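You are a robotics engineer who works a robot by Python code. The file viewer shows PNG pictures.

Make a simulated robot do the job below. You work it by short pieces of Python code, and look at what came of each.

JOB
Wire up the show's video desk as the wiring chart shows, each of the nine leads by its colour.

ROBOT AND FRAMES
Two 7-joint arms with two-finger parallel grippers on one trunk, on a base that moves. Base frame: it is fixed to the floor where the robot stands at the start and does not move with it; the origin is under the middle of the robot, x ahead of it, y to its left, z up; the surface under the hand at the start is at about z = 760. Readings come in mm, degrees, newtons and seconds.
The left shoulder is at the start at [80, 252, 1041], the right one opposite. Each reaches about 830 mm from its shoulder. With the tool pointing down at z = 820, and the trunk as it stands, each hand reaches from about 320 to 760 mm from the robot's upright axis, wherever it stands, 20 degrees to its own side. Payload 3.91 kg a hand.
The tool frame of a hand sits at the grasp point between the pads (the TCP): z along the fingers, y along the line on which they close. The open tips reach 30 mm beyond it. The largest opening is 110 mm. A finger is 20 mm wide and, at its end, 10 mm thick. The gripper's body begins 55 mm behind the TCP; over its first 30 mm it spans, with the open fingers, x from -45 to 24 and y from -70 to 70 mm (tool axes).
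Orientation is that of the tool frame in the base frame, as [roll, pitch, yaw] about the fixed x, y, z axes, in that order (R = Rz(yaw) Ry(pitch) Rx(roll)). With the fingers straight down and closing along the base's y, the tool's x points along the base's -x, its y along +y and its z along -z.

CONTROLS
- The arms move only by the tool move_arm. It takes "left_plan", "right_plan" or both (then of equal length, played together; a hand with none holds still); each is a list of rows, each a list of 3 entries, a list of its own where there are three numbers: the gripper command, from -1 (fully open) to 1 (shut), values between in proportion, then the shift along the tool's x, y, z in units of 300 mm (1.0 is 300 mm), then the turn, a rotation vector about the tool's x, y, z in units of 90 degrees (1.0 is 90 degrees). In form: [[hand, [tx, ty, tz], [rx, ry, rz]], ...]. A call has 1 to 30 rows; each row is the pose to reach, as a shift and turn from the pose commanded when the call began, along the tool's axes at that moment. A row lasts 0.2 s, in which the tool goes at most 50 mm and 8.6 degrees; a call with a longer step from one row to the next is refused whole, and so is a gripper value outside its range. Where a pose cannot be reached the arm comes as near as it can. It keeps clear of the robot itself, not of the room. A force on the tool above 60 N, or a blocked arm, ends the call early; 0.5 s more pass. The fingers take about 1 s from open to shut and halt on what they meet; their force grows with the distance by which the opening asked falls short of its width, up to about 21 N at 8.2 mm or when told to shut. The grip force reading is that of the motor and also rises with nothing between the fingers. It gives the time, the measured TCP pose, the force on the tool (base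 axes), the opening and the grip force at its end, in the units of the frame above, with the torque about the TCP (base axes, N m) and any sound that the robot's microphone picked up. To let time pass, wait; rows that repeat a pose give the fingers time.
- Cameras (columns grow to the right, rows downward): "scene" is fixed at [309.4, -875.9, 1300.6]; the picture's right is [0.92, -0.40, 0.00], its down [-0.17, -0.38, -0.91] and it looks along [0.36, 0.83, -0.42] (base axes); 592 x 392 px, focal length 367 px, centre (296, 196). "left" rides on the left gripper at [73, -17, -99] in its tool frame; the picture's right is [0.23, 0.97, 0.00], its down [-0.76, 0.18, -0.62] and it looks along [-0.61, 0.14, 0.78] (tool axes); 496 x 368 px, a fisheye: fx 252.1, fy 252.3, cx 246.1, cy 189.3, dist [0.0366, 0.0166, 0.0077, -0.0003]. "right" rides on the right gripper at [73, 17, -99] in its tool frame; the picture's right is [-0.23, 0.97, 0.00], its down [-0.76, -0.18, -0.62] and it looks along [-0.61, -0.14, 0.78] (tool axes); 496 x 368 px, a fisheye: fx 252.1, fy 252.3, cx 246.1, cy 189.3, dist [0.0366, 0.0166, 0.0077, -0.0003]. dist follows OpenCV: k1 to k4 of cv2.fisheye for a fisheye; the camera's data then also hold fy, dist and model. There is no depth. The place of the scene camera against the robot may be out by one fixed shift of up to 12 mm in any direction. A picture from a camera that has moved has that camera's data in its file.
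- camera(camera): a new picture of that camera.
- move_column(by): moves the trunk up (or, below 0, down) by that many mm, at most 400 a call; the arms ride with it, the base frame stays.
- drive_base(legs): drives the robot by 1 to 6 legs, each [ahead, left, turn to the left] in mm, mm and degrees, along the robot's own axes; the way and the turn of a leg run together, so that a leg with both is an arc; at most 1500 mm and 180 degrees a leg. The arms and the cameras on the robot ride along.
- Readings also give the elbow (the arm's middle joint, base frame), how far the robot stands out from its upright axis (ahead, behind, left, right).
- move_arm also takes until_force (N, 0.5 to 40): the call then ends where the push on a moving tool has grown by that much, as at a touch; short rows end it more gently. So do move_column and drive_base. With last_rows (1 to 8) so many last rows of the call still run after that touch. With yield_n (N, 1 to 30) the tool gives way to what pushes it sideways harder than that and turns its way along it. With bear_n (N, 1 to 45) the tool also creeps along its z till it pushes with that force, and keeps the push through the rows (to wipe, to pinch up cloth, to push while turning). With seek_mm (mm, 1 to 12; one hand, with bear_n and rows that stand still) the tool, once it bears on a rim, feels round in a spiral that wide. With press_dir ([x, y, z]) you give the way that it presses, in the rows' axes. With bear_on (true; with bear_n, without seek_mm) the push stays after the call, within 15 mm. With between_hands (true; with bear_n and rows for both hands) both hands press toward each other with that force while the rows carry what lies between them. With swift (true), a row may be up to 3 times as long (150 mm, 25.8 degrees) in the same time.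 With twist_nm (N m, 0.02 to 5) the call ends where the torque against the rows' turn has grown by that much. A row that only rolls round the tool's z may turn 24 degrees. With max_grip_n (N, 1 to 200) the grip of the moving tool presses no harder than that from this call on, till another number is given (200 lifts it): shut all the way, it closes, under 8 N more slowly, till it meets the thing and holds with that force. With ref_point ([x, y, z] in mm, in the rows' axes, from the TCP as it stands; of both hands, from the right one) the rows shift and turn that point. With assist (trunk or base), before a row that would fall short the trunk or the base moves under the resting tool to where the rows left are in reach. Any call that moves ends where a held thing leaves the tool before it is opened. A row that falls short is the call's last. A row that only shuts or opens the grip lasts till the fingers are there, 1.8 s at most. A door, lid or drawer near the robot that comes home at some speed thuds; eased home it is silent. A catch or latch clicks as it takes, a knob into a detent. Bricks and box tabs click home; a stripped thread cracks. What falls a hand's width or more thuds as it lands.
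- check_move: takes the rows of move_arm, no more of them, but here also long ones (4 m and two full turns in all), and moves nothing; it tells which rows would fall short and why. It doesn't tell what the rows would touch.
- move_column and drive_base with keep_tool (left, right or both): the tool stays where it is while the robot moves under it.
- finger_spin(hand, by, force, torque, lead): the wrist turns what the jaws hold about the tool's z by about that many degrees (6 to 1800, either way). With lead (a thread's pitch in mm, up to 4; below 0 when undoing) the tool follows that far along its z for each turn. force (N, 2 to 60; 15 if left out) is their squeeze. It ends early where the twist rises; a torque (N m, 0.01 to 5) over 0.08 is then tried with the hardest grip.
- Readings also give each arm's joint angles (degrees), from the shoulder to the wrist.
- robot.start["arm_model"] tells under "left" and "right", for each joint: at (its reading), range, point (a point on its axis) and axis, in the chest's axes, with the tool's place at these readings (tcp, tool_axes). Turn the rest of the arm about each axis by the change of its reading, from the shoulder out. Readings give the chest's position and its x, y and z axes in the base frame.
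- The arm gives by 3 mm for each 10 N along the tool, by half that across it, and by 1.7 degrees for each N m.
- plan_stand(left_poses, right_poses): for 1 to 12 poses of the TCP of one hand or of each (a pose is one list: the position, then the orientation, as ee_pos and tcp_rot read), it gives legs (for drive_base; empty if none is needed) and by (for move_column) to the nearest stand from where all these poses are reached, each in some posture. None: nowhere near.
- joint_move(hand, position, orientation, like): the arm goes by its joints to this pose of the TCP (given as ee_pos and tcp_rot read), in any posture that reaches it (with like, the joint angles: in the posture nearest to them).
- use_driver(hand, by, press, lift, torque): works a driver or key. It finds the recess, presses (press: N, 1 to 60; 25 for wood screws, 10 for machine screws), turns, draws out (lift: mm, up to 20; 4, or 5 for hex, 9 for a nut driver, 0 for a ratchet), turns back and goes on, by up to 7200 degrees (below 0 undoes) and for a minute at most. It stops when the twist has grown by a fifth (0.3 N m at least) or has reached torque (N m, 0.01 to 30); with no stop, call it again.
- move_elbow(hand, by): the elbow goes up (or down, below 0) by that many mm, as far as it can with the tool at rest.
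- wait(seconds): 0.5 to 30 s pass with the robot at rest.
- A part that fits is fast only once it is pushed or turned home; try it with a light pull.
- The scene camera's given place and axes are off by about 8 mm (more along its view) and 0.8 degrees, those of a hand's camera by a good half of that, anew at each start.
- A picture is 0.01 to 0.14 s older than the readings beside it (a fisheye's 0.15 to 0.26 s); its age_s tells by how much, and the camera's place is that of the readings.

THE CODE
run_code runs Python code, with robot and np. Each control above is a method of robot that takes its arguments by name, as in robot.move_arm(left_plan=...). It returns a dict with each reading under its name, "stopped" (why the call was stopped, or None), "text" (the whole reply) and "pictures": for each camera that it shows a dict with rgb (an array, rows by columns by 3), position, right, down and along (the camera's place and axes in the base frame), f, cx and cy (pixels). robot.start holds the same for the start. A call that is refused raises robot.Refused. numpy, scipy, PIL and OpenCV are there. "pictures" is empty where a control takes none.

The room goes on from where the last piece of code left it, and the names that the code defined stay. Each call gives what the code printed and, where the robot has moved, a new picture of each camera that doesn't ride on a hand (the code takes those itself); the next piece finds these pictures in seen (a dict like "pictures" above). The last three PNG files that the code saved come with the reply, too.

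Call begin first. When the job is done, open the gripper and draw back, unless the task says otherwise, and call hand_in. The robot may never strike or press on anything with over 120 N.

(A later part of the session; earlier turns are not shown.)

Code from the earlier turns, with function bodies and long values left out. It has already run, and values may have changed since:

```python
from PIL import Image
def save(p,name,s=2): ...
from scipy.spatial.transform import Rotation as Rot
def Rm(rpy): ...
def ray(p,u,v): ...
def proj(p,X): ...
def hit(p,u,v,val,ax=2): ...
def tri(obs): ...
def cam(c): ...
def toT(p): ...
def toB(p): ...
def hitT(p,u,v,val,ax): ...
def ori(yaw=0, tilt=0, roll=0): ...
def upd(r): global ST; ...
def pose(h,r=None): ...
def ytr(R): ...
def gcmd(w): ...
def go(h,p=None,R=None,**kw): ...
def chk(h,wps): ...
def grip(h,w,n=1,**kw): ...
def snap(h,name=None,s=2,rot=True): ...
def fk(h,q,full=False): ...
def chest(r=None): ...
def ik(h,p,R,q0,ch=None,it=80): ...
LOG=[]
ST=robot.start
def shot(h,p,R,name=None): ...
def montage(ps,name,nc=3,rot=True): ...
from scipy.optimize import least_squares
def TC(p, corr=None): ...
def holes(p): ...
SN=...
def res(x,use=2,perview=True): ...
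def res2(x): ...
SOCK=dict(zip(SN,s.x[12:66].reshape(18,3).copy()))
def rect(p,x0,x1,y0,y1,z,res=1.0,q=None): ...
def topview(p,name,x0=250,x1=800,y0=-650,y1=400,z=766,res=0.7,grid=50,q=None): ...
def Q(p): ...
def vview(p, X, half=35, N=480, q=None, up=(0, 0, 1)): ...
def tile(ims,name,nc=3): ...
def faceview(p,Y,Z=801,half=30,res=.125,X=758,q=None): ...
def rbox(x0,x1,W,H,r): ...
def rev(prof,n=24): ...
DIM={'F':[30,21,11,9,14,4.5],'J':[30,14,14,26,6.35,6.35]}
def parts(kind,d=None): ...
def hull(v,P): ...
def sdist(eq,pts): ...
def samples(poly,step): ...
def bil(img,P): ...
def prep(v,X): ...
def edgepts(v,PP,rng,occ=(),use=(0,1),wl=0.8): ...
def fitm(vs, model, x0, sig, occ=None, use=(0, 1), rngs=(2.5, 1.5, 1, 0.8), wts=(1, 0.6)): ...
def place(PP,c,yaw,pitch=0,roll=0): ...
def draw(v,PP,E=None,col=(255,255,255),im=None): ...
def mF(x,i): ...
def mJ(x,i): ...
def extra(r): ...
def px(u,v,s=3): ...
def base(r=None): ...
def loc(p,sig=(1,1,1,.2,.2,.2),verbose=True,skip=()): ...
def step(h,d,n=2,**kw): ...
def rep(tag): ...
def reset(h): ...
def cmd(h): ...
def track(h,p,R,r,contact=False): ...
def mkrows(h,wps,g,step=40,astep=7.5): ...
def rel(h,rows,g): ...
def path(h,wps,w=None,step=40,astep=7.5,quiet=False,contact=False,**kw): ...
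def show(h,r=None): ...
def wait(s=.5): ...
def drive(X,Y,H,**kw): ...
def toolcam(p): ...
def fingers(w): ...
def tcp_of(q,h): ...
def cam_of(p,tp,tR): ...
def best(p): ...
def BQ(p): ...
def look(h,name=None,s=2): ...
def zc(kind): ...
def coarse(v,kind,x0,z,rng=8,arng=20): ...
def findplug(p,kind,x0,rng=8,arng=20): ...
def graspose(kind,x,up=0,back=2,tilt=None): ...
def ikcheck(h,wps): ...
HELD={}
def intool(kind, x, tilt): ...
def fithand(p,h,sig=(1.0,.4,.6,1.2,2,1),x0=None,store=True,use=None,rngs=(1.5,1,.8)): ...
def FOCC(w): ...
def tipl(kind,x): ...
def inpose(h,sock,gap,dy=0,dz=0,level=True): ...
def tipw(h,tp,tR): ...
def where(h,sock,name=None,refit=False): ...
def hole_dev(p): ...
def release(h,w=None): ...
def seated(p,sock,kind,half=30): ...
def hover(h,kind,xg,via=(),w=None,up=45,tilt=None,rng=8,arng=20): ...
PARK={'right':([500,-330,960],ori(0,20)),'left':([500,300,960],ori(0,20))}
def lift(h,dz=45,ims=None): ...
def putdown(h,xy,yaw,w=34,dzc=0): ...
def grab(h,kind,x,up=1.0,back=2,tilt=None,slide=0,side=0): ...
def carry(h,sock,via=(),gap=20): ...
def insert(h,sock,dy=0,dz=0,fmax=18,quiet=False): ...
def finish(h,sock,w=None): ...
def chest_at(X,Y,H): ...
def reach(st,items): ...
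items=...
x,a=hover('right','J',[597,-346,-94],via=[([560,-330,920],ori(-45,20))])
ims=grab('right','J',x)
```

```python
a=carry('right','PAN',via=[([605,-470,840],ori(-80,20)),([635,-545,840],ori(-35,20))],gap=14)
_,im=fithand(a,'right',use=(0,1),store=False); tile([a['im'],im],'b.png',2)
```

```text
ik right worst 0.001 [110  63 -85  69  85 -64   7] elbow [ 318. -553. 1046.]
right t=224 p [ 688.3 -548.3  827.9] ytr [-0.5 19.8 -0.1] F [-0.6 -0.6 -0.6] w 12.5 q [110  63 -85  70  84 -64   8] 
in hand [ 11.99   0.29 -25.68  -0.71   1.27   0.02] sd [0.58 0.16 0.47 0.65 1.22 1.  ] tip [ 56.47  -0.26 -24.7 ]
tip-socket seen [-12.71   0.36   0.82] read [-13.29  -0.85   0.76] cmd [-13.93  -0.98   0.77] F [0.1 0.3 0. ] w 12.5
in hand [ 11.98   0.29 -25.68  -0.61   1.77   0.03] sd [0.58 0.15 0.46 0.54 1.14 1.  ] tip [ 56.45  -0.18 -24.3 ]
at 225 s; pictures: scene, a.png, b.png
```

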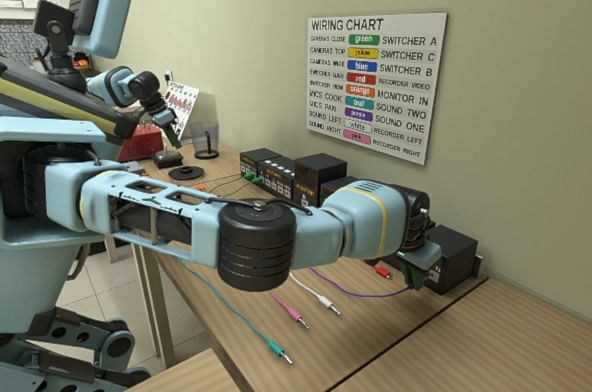

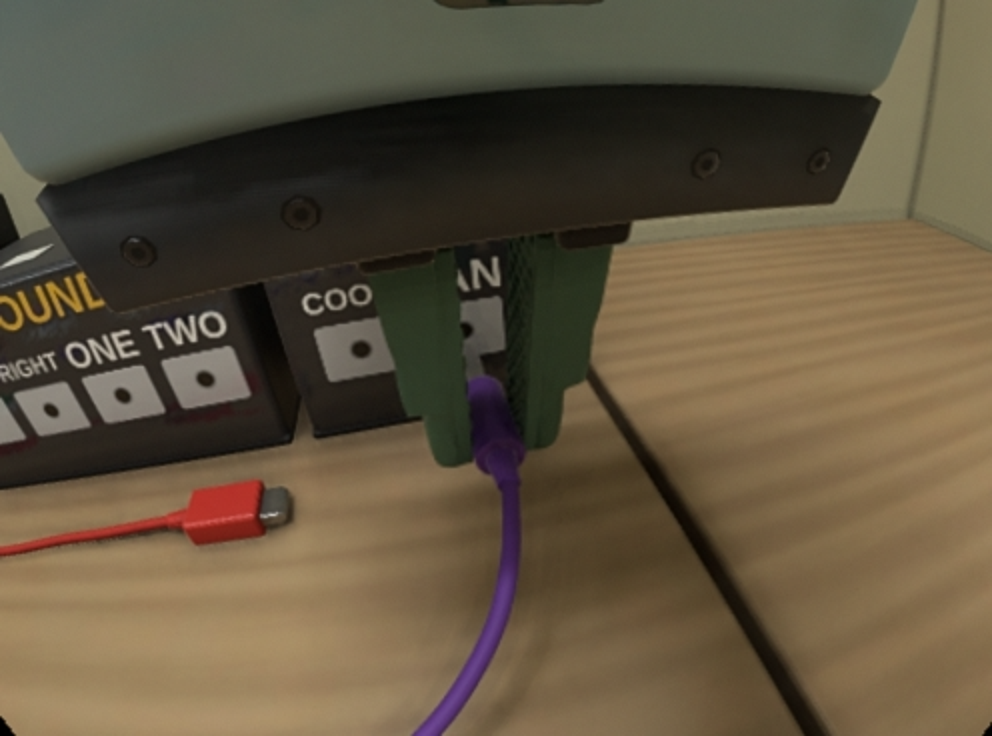

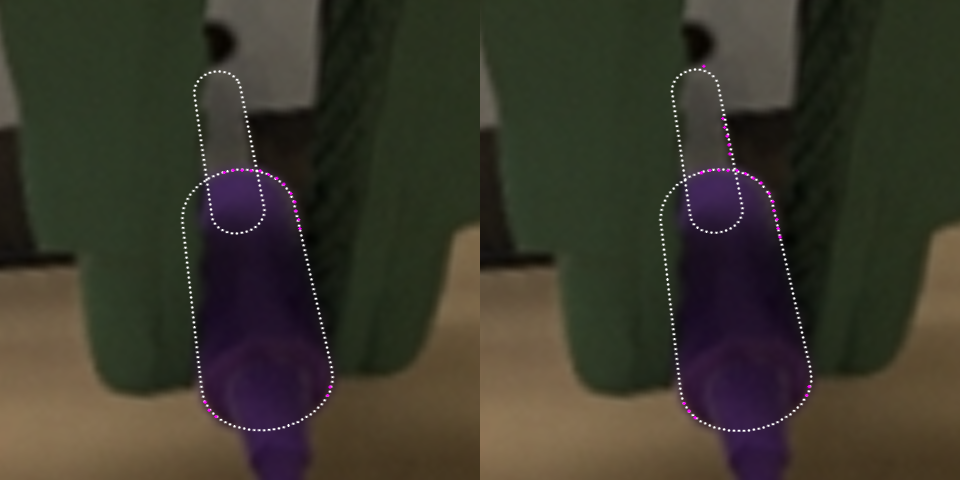

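```python
HELD['right']['x']=np.array([12.0,.3,-25.75,-.3,.5,0])
p,R=inpose('right','PAN',34); go('right',p,R,step=10)
a=look('right'); _,im=fithand(a,'right',use=(0,1),sig=(.7,.3,.5,1,2,1)); 
im=np.clip(im.astype(float)*1.8,0,255).astype(np.uint8)
tile([im],'c.png',1)
```

```text
right t=226 p [ 668.1 -549.9  828.4] ytr [ 0.4 19.5  0.2] F [ 0.1 -1.1 -0.1] w 12.5 q [109  67 -85  75  84 -64   8] 
in hand [ 12.04   0.41 -25.76  -0.35   0.73   0.01] sd [0.47 0.14 0.37 0.45 0.95 1.  ] tip [ 56.53   0.14 -25.19]
at 226 s; pictures: scene, c.png
```

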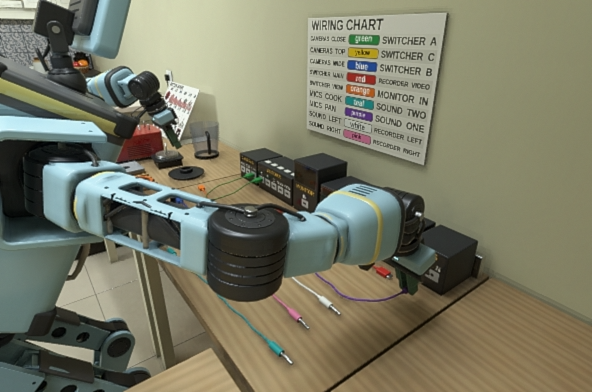

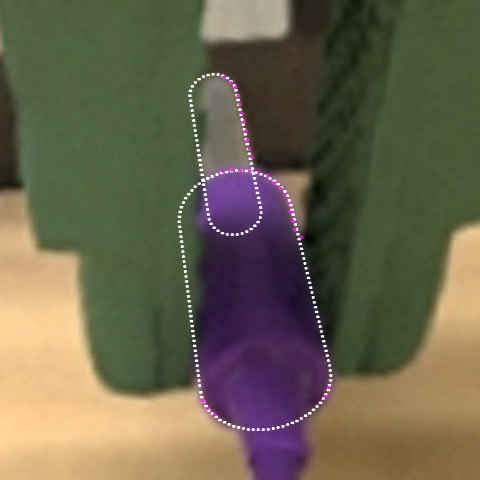

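```python
def insert(h,sock,dy=0,dz=0,fmax=18):
    kind=HELD[h]['kind']; full=DIM[kind][3]
    p,R=inpose(h,sock,4,dy,dz); go(h,p,R,step=8,quiet=True)
    a=where(h,sock); off=(a['e']-a['er'])*0.5; off[0]=0
    g=-2.0; ok=False
    for i in range(24):
        p,_=inpose(h,sock,g,dy,dz); r=go(h,p-off,R,step=1.5,contact=True,quiet=True)
        a=where(h,sock); F=-toT(ST[h+'_mean force'])[0]; d=a['e'][0]
        if r['stopped']: print(r['stopped']); break
        if F>(9 if kind=='F' else 6) and d<1.6: print('on the rim'); break
        if F>fmax: ok=d>full-2.0; break
        g-=2.0 if (kind=='F' or F>7 or d<3 or d>full-8) else 4.0
    a=where(h,sock,'a.png',True); print('seated' if ok else 'NOT seated'); return ok,a
ok,a=insert('right','PAN'); ims=[a['im']]
if ok: ims.append(finish('right','PAN'))
tile(ims,'b.png',2)
```

```text
tip-socket seen [-3.24  0.29 -1.27] read [-3.14 -0.14 -1.96] cmd [-3.79 -0.08 -0.39] F [ 0.4  0.2 -0.1] w 12.5
tip-socket seen [ 2.24 -0.21  0.87] read [ 1.94 -0.7   0.42] cmd [ 2.   -0.22 -0.35] F [-0.2  0.2 -0.2] w 12.5
tip-socket seen [ 3.68 -0.06  0.42] read [3.88 0.05 0.49] cmd [ 4.   -0.22 -0.35] F [-1.4  0.2 -1.2] w 12.5
tip-socket seen [ 9.14  0.02 -0.7 ] read [ 9.46 -0.52 -0.13] cmd [ 8.   -0.22 -0.35] F [-0.2 -0.7 -1. ] w 12.5
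tip-socket seen [11.9  -0.19 -0.48] read [12.15 -0.51 -0.78] cmd [12.   -0.22 -0.35] F [-2.2 -0.9 -2.3] w 12.5
tip-socket seen [15.39 -0.02 -0.87] read [15.9  -1.03 -1.29] cmd [16.   -0.22 -0.35] F [-3.7 -0.2 -2.6] w 12.5
tip-socket seen [19.23  0.1  -0.95] read [19.5  -0.86 -1.17] cmd [20.   -0.22 -0.35] F [-4.  -0.2 -2.7] w 12.5
tip-socket seen [20.81 -1.27 -0.71] read [20.65 -1.35 -1.38] cmd [24.   -0.22 -0.35] F [-10.1  -0.1  -1.5] w 12.5
tip-socket seen [21.24 -1.28 -0.77] read [21.11 -1.45 -1.36] cmd [26.   -0.22 -0.35] F [-11.9  -0.    0.2] w 12.5
tip-socket seen [22.56 -1.19 -0.98] read [22.25 -1.93 -1.27] cmd [28.   -0.22 -0.35] F [-15.6  -0.4   0.2] w 12.5
tip-socket seen [27.3   0.41 -2.73] read [26.5  -1.95 -1.56] cmd [30.   -0.22 -0.35] F [-11.8  -0.4  -0.6] w 12.5
tip-socket seen [27.27 -1.3  -1.09] read [26.54 -1.8  -1.66] cmd [32.   -0.22 -0.35] F [-13.2  -0.1  -2.2] w 12.5
tip-socket seen [29.28 -1.34 -1.07] read [29.44 -1.73 -1.04] cmd [34.   -0.22 -0.35] F [-12.9  -0.   -1.5] w 12.5
   >> heard: snap
tip-socket seen [32.21 -1.14 -1.36] read [32.24 -2.23 -1.  ] cmd [36.   -0.22 -0.35] F [-12.3  -1.   -0.3] w 12.5
tip-socket seen [33.09 -0.86 -1.75] read [33.21 -1.5  -2.01] cmd [38.   -0.22 -0.35] F [-15.6   0.4  -0.1] w 12.5
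tip-socket seen [32.74 -1.17 -1.65] read [32.53 -2.4  -2.32] cmd [40.   -0.22 -0.35] F [-18.9   1.   -1.4] w 12.5
in hand [ 11.47   0.44 -25.77  -0.41   2.23   0.02] sd [0.58 0.16 0.47 0.67 1.19 1.  ] tip [ 55.94   0.12 -24.03]
tip-socket seen [33.5   0.27 -2.05] read [31.96 -2.41 -1.12] cmd [39.42 -0.24  0.82] F [-18.9   1.2  -1.6] w 12.5
seated
right t=249 p [ 734.6 -550.2  827. ] ytr [ 0.3 18.5 -0.4] F [-10.7  -1.5  -1.1] w 12.5 q [110  51 -83  50  86 -66  -2] 
right t=253 p [ 713.2 -548.1  878. ] ytr [ 0.5 19.2 -0.3] F [-0.7 -0.4  0.7] w 23.4 q [114  58 -82  62  84 -71   3] 
loc ['SLEFT', 'SRIGHT', 'ONE', 'TWO', 'COOK'] rms 0.14 dcam [ 0.88 -0.15  2.9   0.03  0.61  0.31] tool true-read [ 2.72  1.75 -1.56]
PAN gap -1.2 [ 0.56  0.    0.4  -1.5  -0.17] sd 0.41
at 254 s; pictures: scene, a.png, b.png
```

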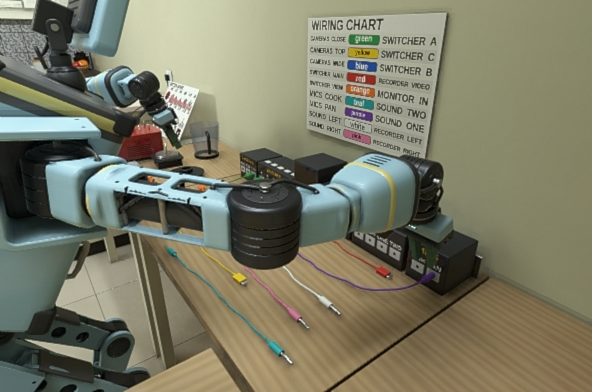

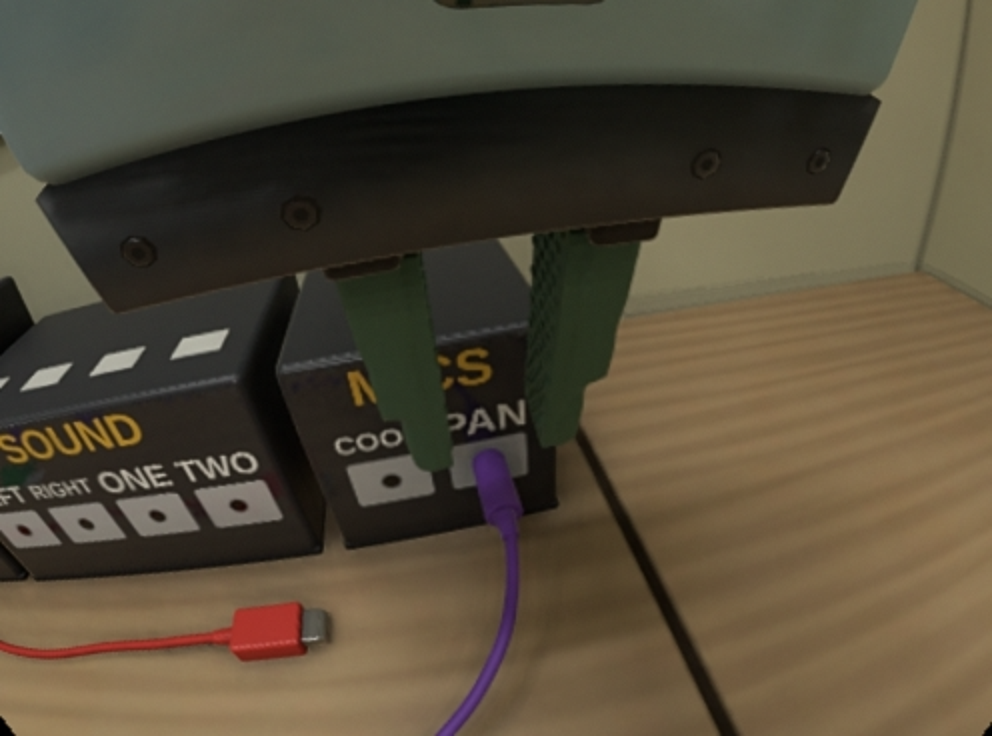

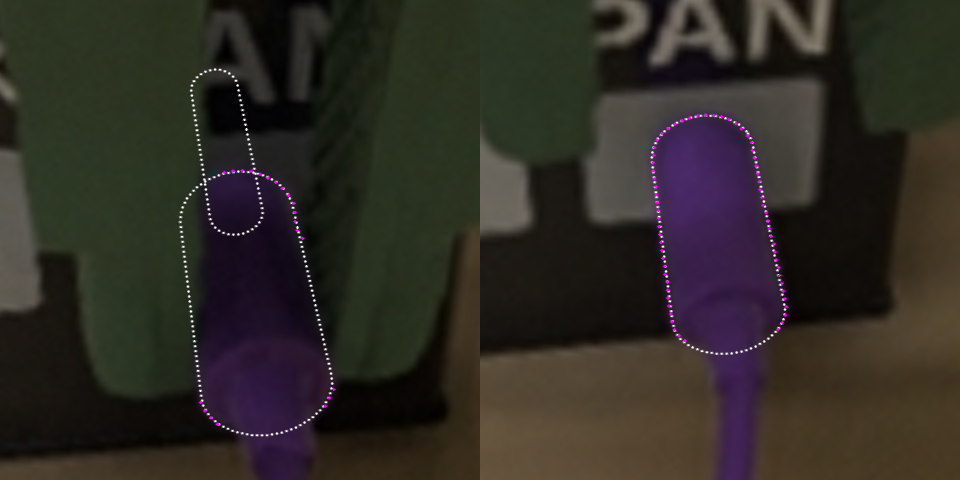

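```python
BOX={'CAM':['WIDE','TOP','CLOSE'],'SW':['A','B','C','MAIN','VIEW'],'MON':['IN'],'REC':['VIDEO','RLEFT','RRIGHT'],'SND':['SLEFT','SRIGHT','ONE','TWO'],'MIC':['COOK','PAN']}
SOCK0={k:v.copy() for k,v in SOCK.items()}; BOXOF={s:b for b in BOX for s in BOX[b]}; BP={b:np.zeros(3) for b in BOX}
def sockpos(n,bp):
    c=np.mean([SOCK0[s] for s in BOX[BOXOF[n]]],0); return c+Rot.from_euler('z',bp[2],degrees=True).apply(SOCK0[n]-c)+[bp[0],bp[1],0]
def remap(ps,free):
    ob=[]
    for i,p in enumerate(ps):
        q=BQ(p)
        for o in holes(p):
            X=hit(q,o[0],o[1],759,0); n=min(SN,key=lambda n:np.linalg.norm(SOCK[n]-X))
            if np.linalg.norm(SOCK[n]-X)<9: ob.append((i,n,np.array(o[:2])))
    B0=[best(p) for p in ps]; nf=len(free)
    def f(x):
        bp=dict(BP); bp.update({b:BP[b]+x[3*k:3*k+3] for k,b in enumerate(free)}); V=x[3*nf:].reshape(-1,6)
        cs=[cam_of(p,b[0]+v[:3],Rot.from_rotvec(np.radians(v[3:])).as_matrix()@b[1]) for p,b,v in zip(ps,B0,V)]
        return np.r_[np.concatenate([(proj(cs[i],sockpos(n,bp[BOXOF[n]]))-uv)/.07 for i,n,uv in ob]),x[:3*nf]/np.tile([2,1,.7],nf),(V/[.7,.7,.7,.15,.15,.15]).ravel()]
    s=least_squares(f,np.zeros(3*nf+6*len(ps)),loss='soft_l1'); sd=np.sqrt(np.diag(np.linalg.inv(s.jac.T@s.jac)))
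    for k,b in enumerate(free):
        BP[b]=BP[b]+s.x[3*k:3*k+3]; print(b,'moved',BP[b],'sd',sd[3*k:3*k+3],'n',sum(BOXOF[n]==b for _,n,_ in ob))
        for n in BOX[b]: SOCK[n]=sockpos(n,BP[b])
    print('rms',(f(s.x*0+np.r_[np.zeros(3*nf),s.x[3*nf:]])[:2*len(ob)]*.07).std())
ps=[LOG[-1]]
path('right',[([670,-520,880],ori(0,25))],w=110); ps.append(look('right'))
go('right',[660,-430,870],ori(-15,28)); ps.append(look('right'))
go('right',[660,-350,870],ori(-5,28)); ps.append(look('right'))
remap(ps,['MIC'])
go('right',[540,-230,930],ori(0,12)); b=look('right'); topview(b,'b.png',450,780,-600,50,res=.5,q=BQ(b));
```

```text
right t=255 p [ 669.9 -517.8  879.4] ytr [-0.2 25.  -0.2] F [-0.9  0.7 -0.2] w 109.7 q [111  70 -81  85  79 -65  17] 
right t=256 p [ 660.4 -428.5  867.9] ytr [-15.2  28.3   0. ] F [ 0.2  0.3 -1.1] w 109.7 q [112  65 -85 101  62 -70  56] 
right t=258 p [ 661.9 -350.6  868.1] ytr [-5.2 27.9 -0.2] F [ 0.7  0.3 -0.2] w 109.7 q [113  59 -86 105  62 -71  55] 
MIC moved [ 0.37 -1.2  -0.02] sd [0.26 0.11 0.7 ] n 3
rms 0.016701575964905017
right t=260 p [ 539.  -229.   931.6] ytr [ 0.1 12.2 -0.1] F [-0.2  0.2 -0.4] w 109.7 q [121  51 -82 122  82 -93  71]
at 261 s; pictures: scene, b.png
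```

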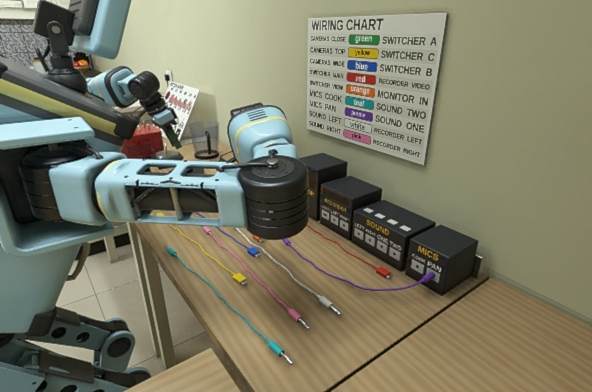

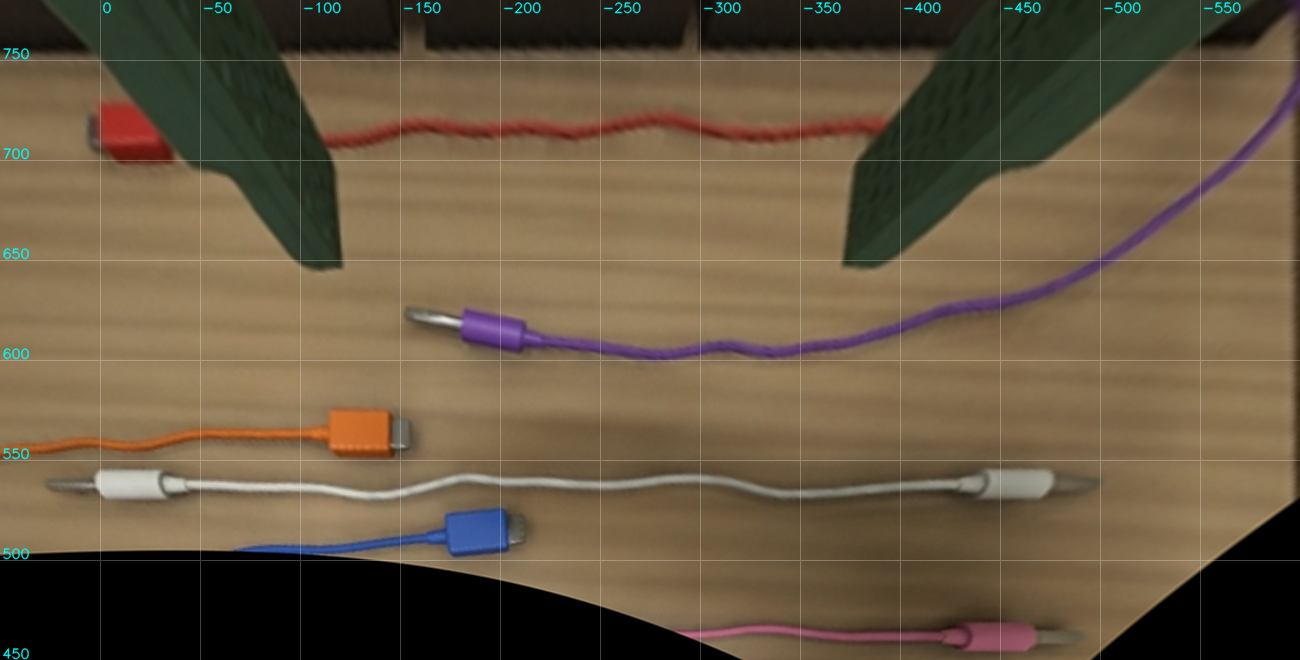

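```python
x,a=hover('right','J',[613,-196,80],via=[([570,-230,910],ori(40,18))])
imh=np.array(Image.open('b.png'))
if x is not None:
    ims=grab('right','J',x)
    if ims: a=lift('right',45,[imh]+ims)
```

```text
ik right worst 0.001 [109  47 -83  99  91 -72 -30] elbow [ 385. -493. 1026.]
right t=264 p [ 609.6 -208.5  836.6] ytr [80.3 20.1  0.1] F [-1.1 -0.7  0.2] w 27.9 q [108  47 -83  99  91 -71 -31] 
plug at [ 611.24 -195.25  768.12   77.94    0.11] sd [0.09 0.28 0.24 0.38 0.64]
right t=267 p [ 609.1 -207.5  792.5] ytr [78.3 20.   0.2] F [0.8 0.5 0.1] w 27.9 q [104  46 -84  98  87 -67 -30] 
plug at [ 610.83 -196.19  768.06   78.07    0.15] sd [0.12 0.37 0.23 0.38 0.6 ]
right t=268 p [ 609.1 -207.7  792.9] ytr [77.7 20.1  0.2] F [ 0.4 -0.4 -0.1] w 12.8 q [104  46 -84  98  87 -67 -29] 
predicted in hand [ 11.2    0.49 -24.92]
in hand [ 11.19   0.65 -25.11   0.57   0.48   0.  ] sd [0.58 0.15 0.47 0.64 1.16 1.  ] tip [ 55.69   1.1  -24.74]
right t=269 p [ 609.  -206.8  839.6] ytr [77.7 20.1  0.2] F [-0.3 -0.8  0.3] w 12.8 q [107  47 -82 100  90 -72 -27] 
in hand [ 11.4    0.78 -25.13   0.75   0.36  -0.01] sd [0.58 0.15 0.47 0.63 1.14 1.  ] tip [ 55.9    1.36 -24.86]
at 270 s; pictures: scene, a.png, b.png
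```

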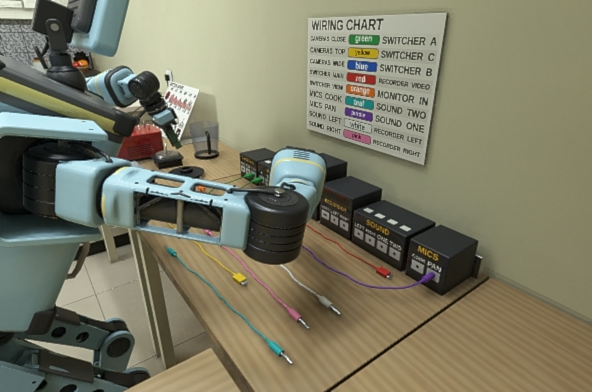

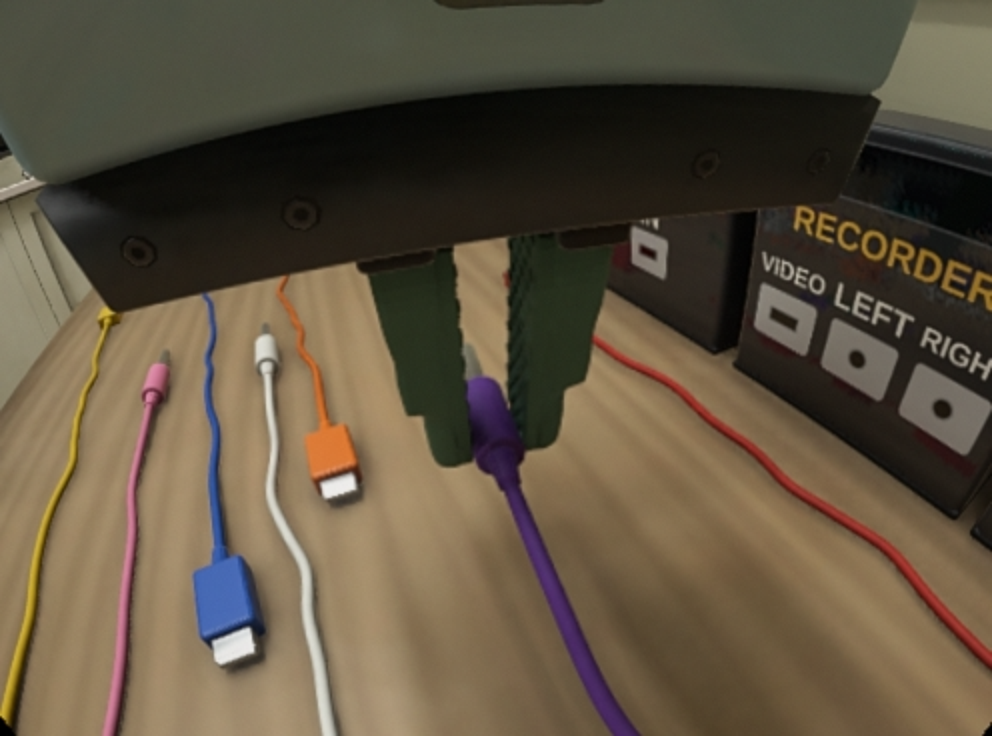

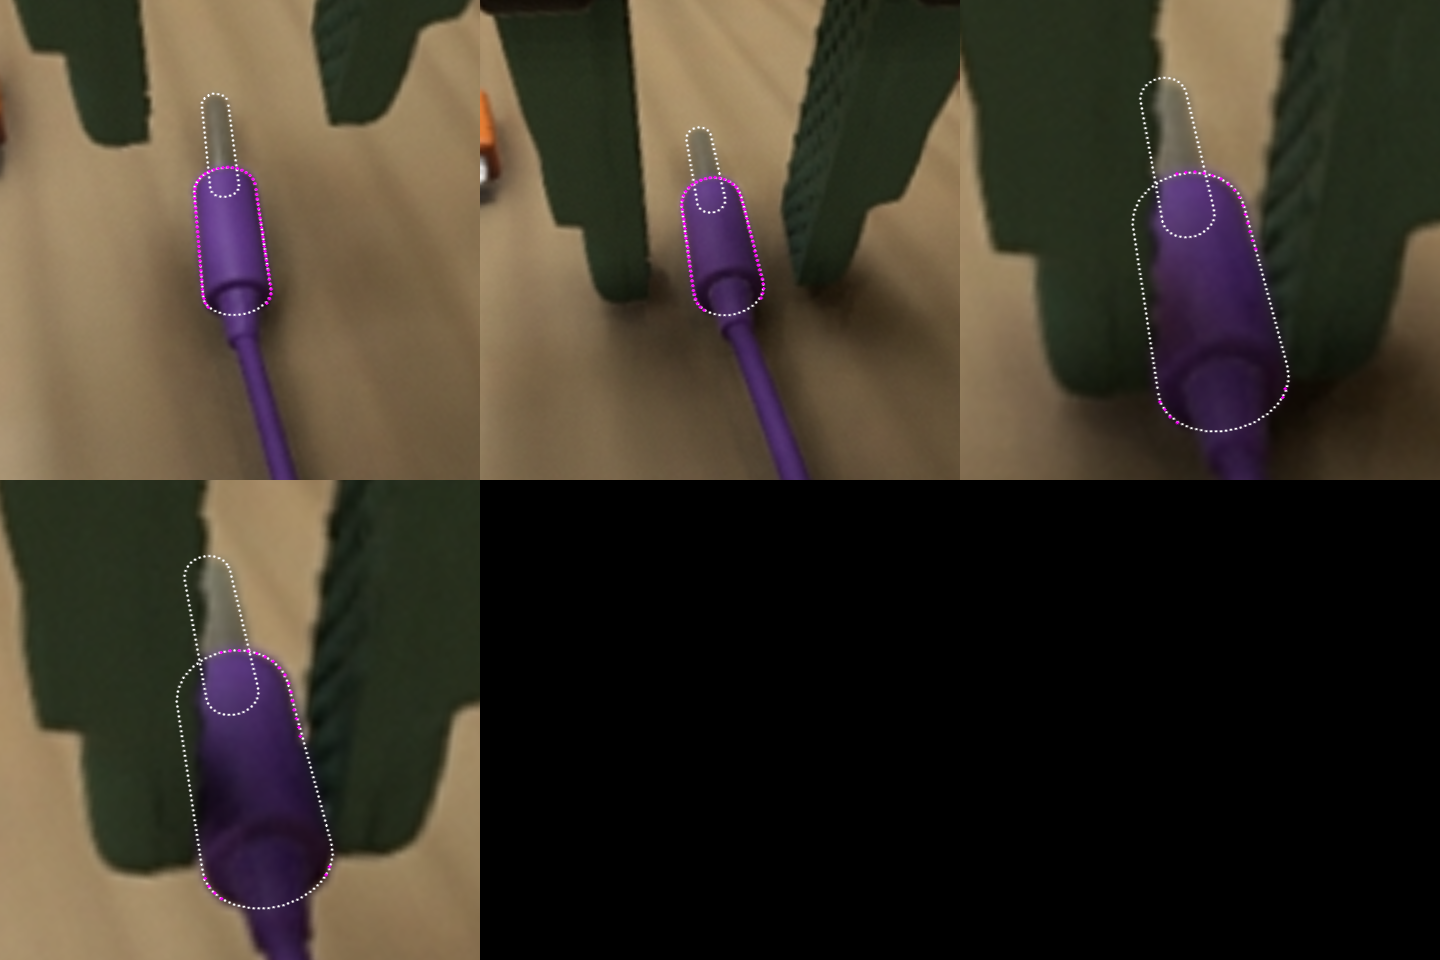

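```python
def bright(im,k=1.6): return np.clip(im.astype(float)*k,0,255).astype(np.uint8)
def carry(h,sock,via=()):
    kind=HELD[h]['kind']; gap=34 if kind=='J' else 20
    p,R=inpose(h,sock,gap)
    wps=list(via)+[(p+[-10,0,14],R),(p,R)]
    if ikcheck(h,wps)>0.02: print('IK doubtful'); chk(h,wps); return None
    path(h,wps,step=20,astep=6)
    a=look(h,'a.png'); x0=HELD[h]['x'].copy(); x0[1]=(x0[1]+.35)/2; x0[3]*=.5; x0[5]*=.5
    _,im=fithand(a,h,x0=x0,use=(0,1) if kind=='J' else (0,),sig=(.7,.3,.5,1,1.5,1)); loc(a)
    a['im']=bright(im); return a
a=carry('right','ONE',via=[([615,-300,845],ori(45,20)),([640,-380,845],ori(15,20))]); im0=a['im']
ok,a=insert('right','ONE'); ims=[im0,bright(a['im'])]
if ok: ims.append(bright(finish('right','ONE')))
tile(ims,'b.png',3)
```

```text
ik right worst 0.000 [106  60 -82  92  71 -69  36] elbow [ 330. -543. 1035.]
right t=273 p [ 668.  -403.5  829.7] ytr [-0.7 19.9  0.1] F [-0.8 -0.5 -0.1] w 12.8 q [106  60 -82  93  71 -69  36] 
in hand [ 11.49   0.65 -25.16   0.47   0.25  -0.01] sd [0.46 0.13 0.37 0.43 0.91 1.  ] tip [ 55.99   1.02 -24.96]
loc ['RLEFT', 'RRIGHT', 'SLEFT', 'COOK'] rms 0.02 dcam [ 1.01 -0.37 -0.38  0.01 -0.07 -0.04] tool true-read [-0.32  0.97 -0.06]
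tip-socket seen [-4.17 -0.27  1.11] read [-3.98  0.15  0.82] cmd [-3.93  0.12  0.15] F [-0.1 -0.   0. ] w 12.8
tip-socket seen [ 2.19 -0.77  0.71] read [ 3.31 -0.63  0.74] cmd [ 2.    0.21 -0.15] F [-0.2  0.3  0. ] w 12.8
tip-socket seen [ 4.33 -0.16  0.39] read [ 4.45 -0.46 -0.7 ] cmd [ 4.    0.21 -0.15] F [-0.5  1.5 -0.1] w 12.8
tip-socket seen [ 7.9  -0.1   0.39] read [ 8.26 -0.28 -0.43] cmd [ 8.    0.21 -0.15] F [-0.5 -0.  -0.6] w 12.8
tip-socket seen [10.74  0.06  0.48] read [11.84  0.63 -0.12] cmd [12.    0.21 -0.15] F [-2.2  2.6  0.2] w 12.8
tip-socket seen [14.64  0.03  0.49] read [14.55 -0.48  0.02] cmd [16.    0.21 -0.15] F [-2.9  2.3  0.2] w 12.8
tip-socket seen [17.86  0.09  0.4 ] read [19.04  0.28  0.57] cmd [20.    0.21 -0.15] F [-5.   1.   1.3] w 12.8
tip-socket seen [19.92  0.07  0.39] read [20.06  0.4  -0.03] cmd [24.    0.21 -0.15] F [-12.    2.9   2.1] w 12.8
tip-socket seen [22.74  0.06  0.31] read [23.78  0.86 -0.43] cmd [26.    0.21 -0.15] F [-8.7  1.8  1.4] w 12.8
tip-socket seen [24.45  0.07  0.33] read [25.68  0.61 -0.22] cmd [28.    0.21 -0.15] F [-9.   1.9  2. ] w 12.8
tip-socket seen [27.15  0.06  0.25] read [26.97  0.11  0.49] cmd [30.    0.21 -0.15] F [-9.4  2.   1.7] w 12.8
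   >> heard: snap
tip-socket seen [28.56  0.06  0.22] read [28.97  0.42  0.03] cmd [32.    0.21 -0.15] F [-9.2  2.9  1.3] w 12.8
tip-socket seen [30.02  0.03  0.13] read [30.52  0.21 -0.1 ] cmd [34.    0.21 -0.15] F [-11.4   2.7   2.3] w 12.8
tip-socket seen [30.04  0.02 -0.04] read [30.45  0.36 -0.8 ] cmd [36.    0.21 -0.15] F [-15.3   2.    1.9] w 12.8
tip-socket seen [30.62 -0.05 -0.56] read [31.08 -0.7  -0.57] cmd [38.    0.21 -0.15] F [-19.    0.9   2.2] w 12.8
in hand [ 10.91   0.71 -25.15   0.44   1.94  -0.  ] sd [0.57 0.16 0.47 0.71 1.18 1.  ] tip [ 55.38   1.05 -23.64]
tip-socket seen [30.06  0.    0.74] read [30.51 -0.74  0.71] cmd [37.4   0.24  1.17] F [-19.2   1.6   1.9] w 12.8
seated
right t=295 p [ 733.8 -405.5  827.3] ytr [-0.4 19.   0.3] F [-7.7  2.8  1.1] w 12.8 q [108  48 -81  72  74 -69  26] 
right t=300 p [ 711.  -404.4  875.6] ytr [-0.4 19.5  0. ] F [0.6 0.9 0.5] w 23.6 q [111  53 -79  82  74 -75  29] 
loc ['VIDEO', 'RLEFT', 'RRIGHT', 'SLEFT', 'SRIGHT', 'COOK'] rms 0.17 dcam [ 2.69 -0.25 -0.5   0.   -0.29  0.14] tool true-read [-0.07  2.14  0.21]
ONE gap -1.1 [0.04 0.14 0.11 0.13 0.2 ] sd 0.41
at 300 s; pictures: scene, a.png, b.png
```

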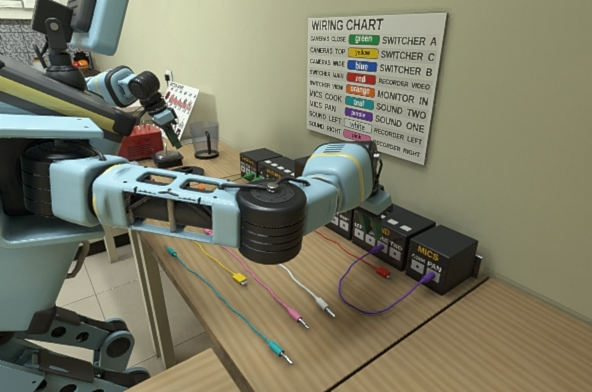

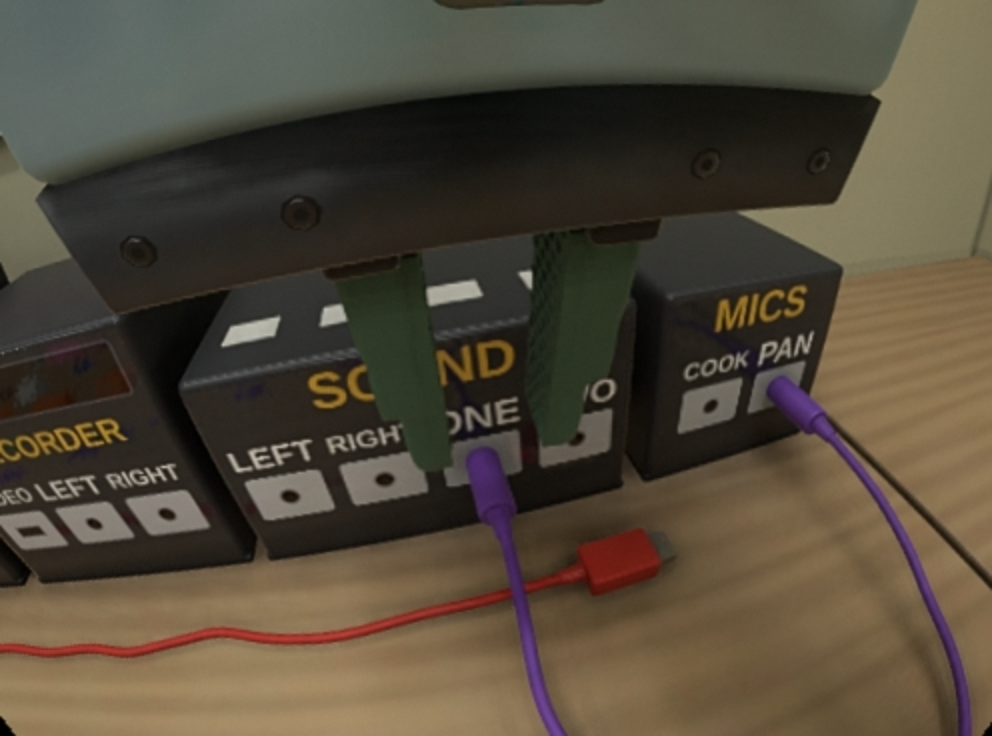

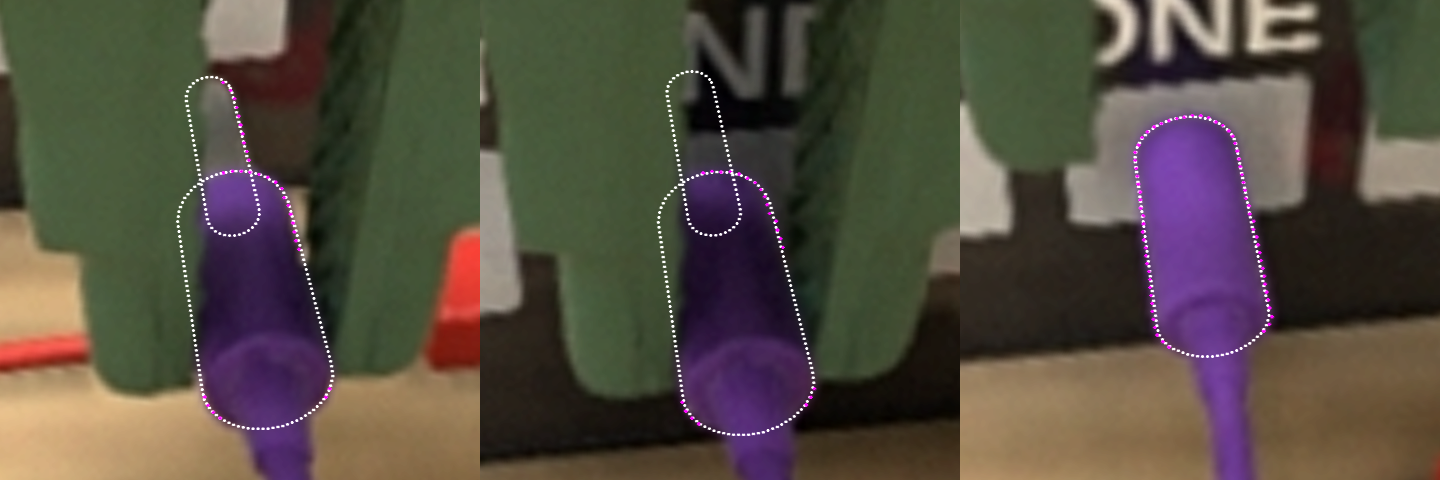

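```python
path('right',[([660,-400,910],ori(0,20)),PARK['right']])
wps=[([640,0,900],ori(0,20)),([715,-55,850],ori(0,20)),([724,-55,815],ori(0,20))]
ikcheck('left',wps); path('left',wps,w=0)
a=look('left','a.png')
r=go('left',[724,-55,793.5],None,step=3,until_force=4)
if pose('left')[0][2]<796:
    go('left',[655,-55,793.8],None,step=5,until_force=6)
    go('left',[662,-55,830],None,step=8)
    go('left',[600,-40,890],ori(0,15),w=60)
    a=look('left','a.png'); topview(a,'b.png',560,770,-250,100,res=.35,grid=20,q=BQ(a))
```

```text
right t=302 p [ 499.1 -330.4  962.5] ytr [ 0.2 20.1 -0.2] F [-0.4 -0.  -0.4] w 23.6 q [117  74 -72 135  81 -91  60] 
ik left worst 0.000 [115  -3 -97  54  72 -71  62] elbow [ 471.  185. 1043.]
left t=305 p [723.6 -55.7 815.3] ytr [-0.2 19.9  0. ] F [0.  0.  0.4] w 0.0 q [114  -3 -96  54  70 -71  62] 
left t=308 p [725.7 -54.9 794.2] ytr [-0.1 19.9  0. ] F [-0.4  0.2  0.4] w 0.0 q [112  -4 -96  51  69 -70  61] 
left t=311 p [654.5 -54.9 793.8] ytr [-0.1 19.9  0. ] F [-0.1 -0.4 -0.2] w 0.0 q [ 114    3 -100   75   66  -73   78] 
left t=312 p [662.  -54.5 830.6] ytr [-0.1 19.9  0. ] F [0.6 0.1 0.5] w 0.0 q [117   4 -97  75  68 -76  76] 
left t=313 p [600.3 -39.4 890.6] ytr [-0.2 15.  -0.1] F [ 1.5  0.9 -0.6] w 60.3 q [122  10 -93  91  76 -85  82]
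at 314 s; pictures: scene, a.png, b.png
```

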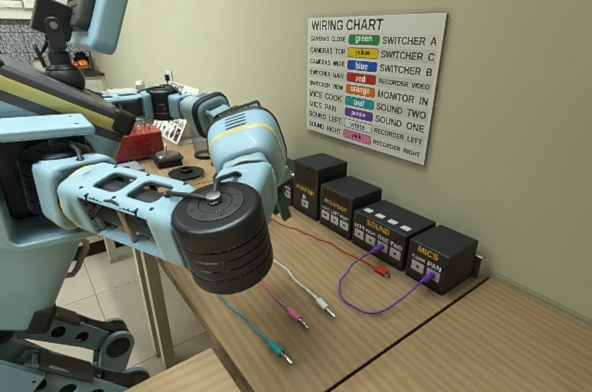

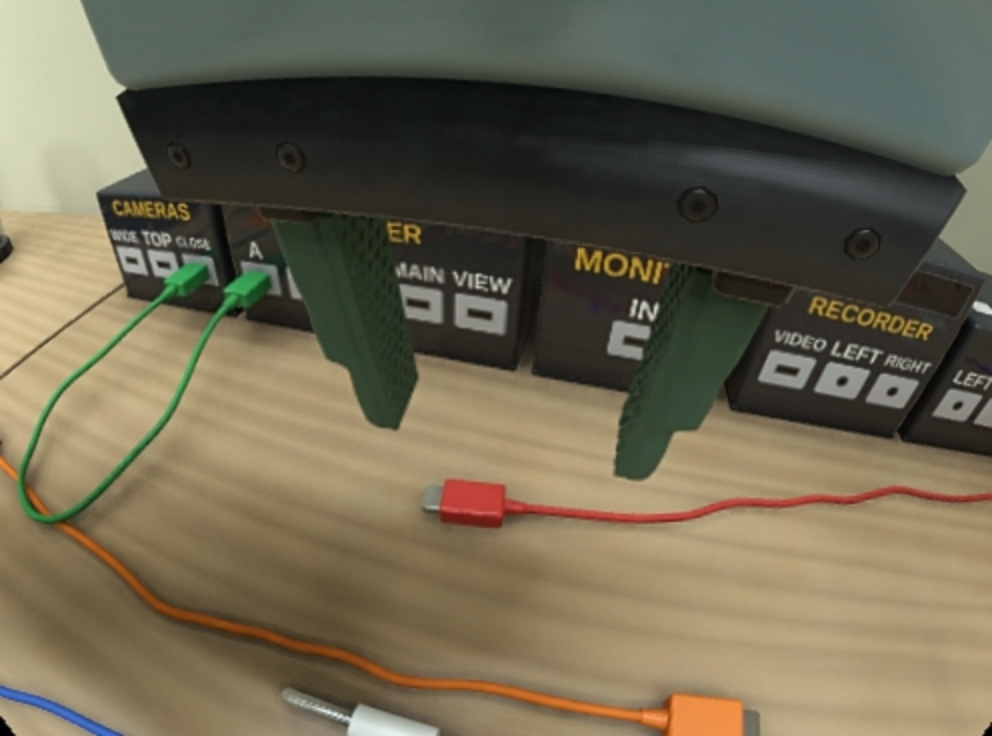

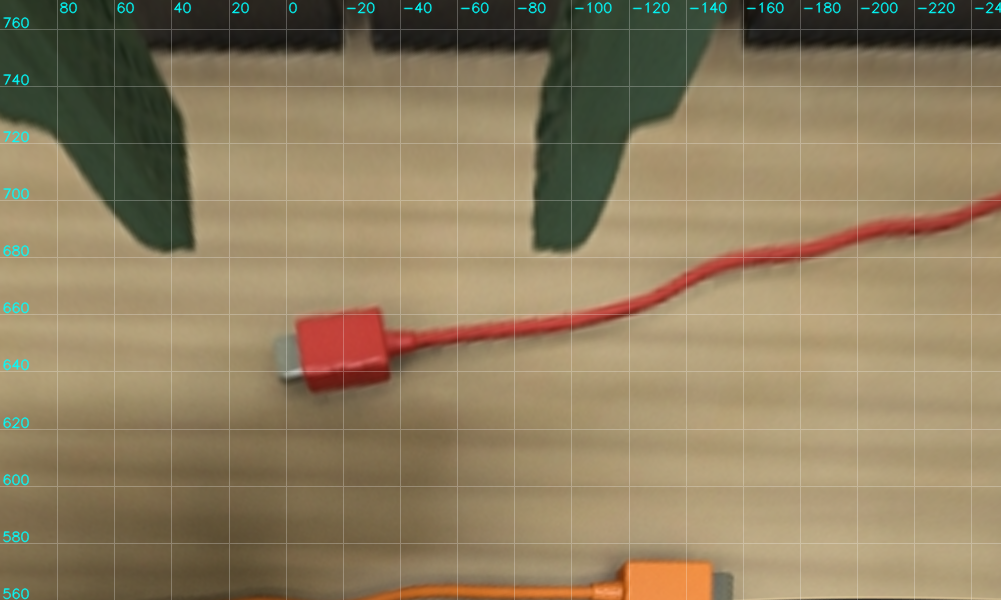

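```python
def pick(h,kind,xg,via=(),w=None,tilt=None,rng=8,arng=20,**kw):
    x,a=hover(h,kind,xg,via=via,w=w,tilt=tilt,rng=rng,arng=arng)
    if x is None: return None
    imh=np.array(Image.open('b.png'))
    if np.hypot(x[0]-xg[0],x[1]-xg[1])>rng+1: print('far from the guess'); return None
    ims=grab(h,kind,x,tilt=tilt,**kw)
    if ims:
        a=lift(h,45,None); tile([imh]+ims+[fithand(a,h,use=(0,),store=False)[1]],'b.png',4); return a
path('left',[([560,100,930],ori(0,18)),PARK['left']])
a=pick('right','F',[647,-21,98],via=[([570,-150,920],ori(50,20))])
```

```text
left t=316 p [501.3 298.3 958.3] ytr [-0.2 19.9  0.1] F [-0.  -0.1 -0.4] w 60.3 q [126  75 -84 134  82 -87  59] 
ik right worst 0.000 [108  17 -82  74  92 -75 -44] elbow [ 461. -341. 1015.]
right t=321 p [648.5 -35.  835.3] ytr [98.2 22.1 -0. ] F [-0.3  0.4 -0.2] w 33.8 q [107  18 -80  74  91 -76 -44] 
plug at [645.32 -20.02 766.88  97.98  -0.51] sd [0.06 0.24 0.23 0.35 0.48]
right t=324 p [647.6 -31.7 793.2] ytr [98.1 22.2  0. ] F [-0.1 -0.4 -0.8] w 33.8 q [104  17 -83  72  90 -72 -46] 
plug at [645.65 -18.64 766.91  98.28  -0.09] sd [0.07 0.34 0.22 0.38 0.51]
right t=324 p [647.6 -31.5 793.1] ytr [98.1 22.1 -0.2] F [-0.3  0.3 -0.1] w 18.9 q [104  17 -83  72  90 -72 -46] 
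predicted in hand [ 13.74  -0.02 -26.62]
in hand [ 13.85   0.47 -26.74   0.2    0.52  -0.01] sd [0.55 0.16 0.44 0.67 0.78 0.83] tip [ 37.9    0.56 -26.52]
right t=326 p [649.1 -34.1 838. ] ytr [98.2 22.  -0.1] F [-0.6  0.   0.8] w 18.9 q [108  17 -80  74  91 -76 -44] 
in hand [ 14.08   0.49 -26.78   0.52   0.03   0.06] sd [0.55 0.15 0.43 0.63 0.76 0.83] tip [ 38.13   0.71 -26.77]
in hand [ 14.15   0.48 -26.84   0.63   0.05   0.18] sd [0.55 0.15 0.43 0.62 0.75 0.82] tip [ 38.19   0.75 -26.81]
at 327 s; pictures: scene, a.png, b.png
```

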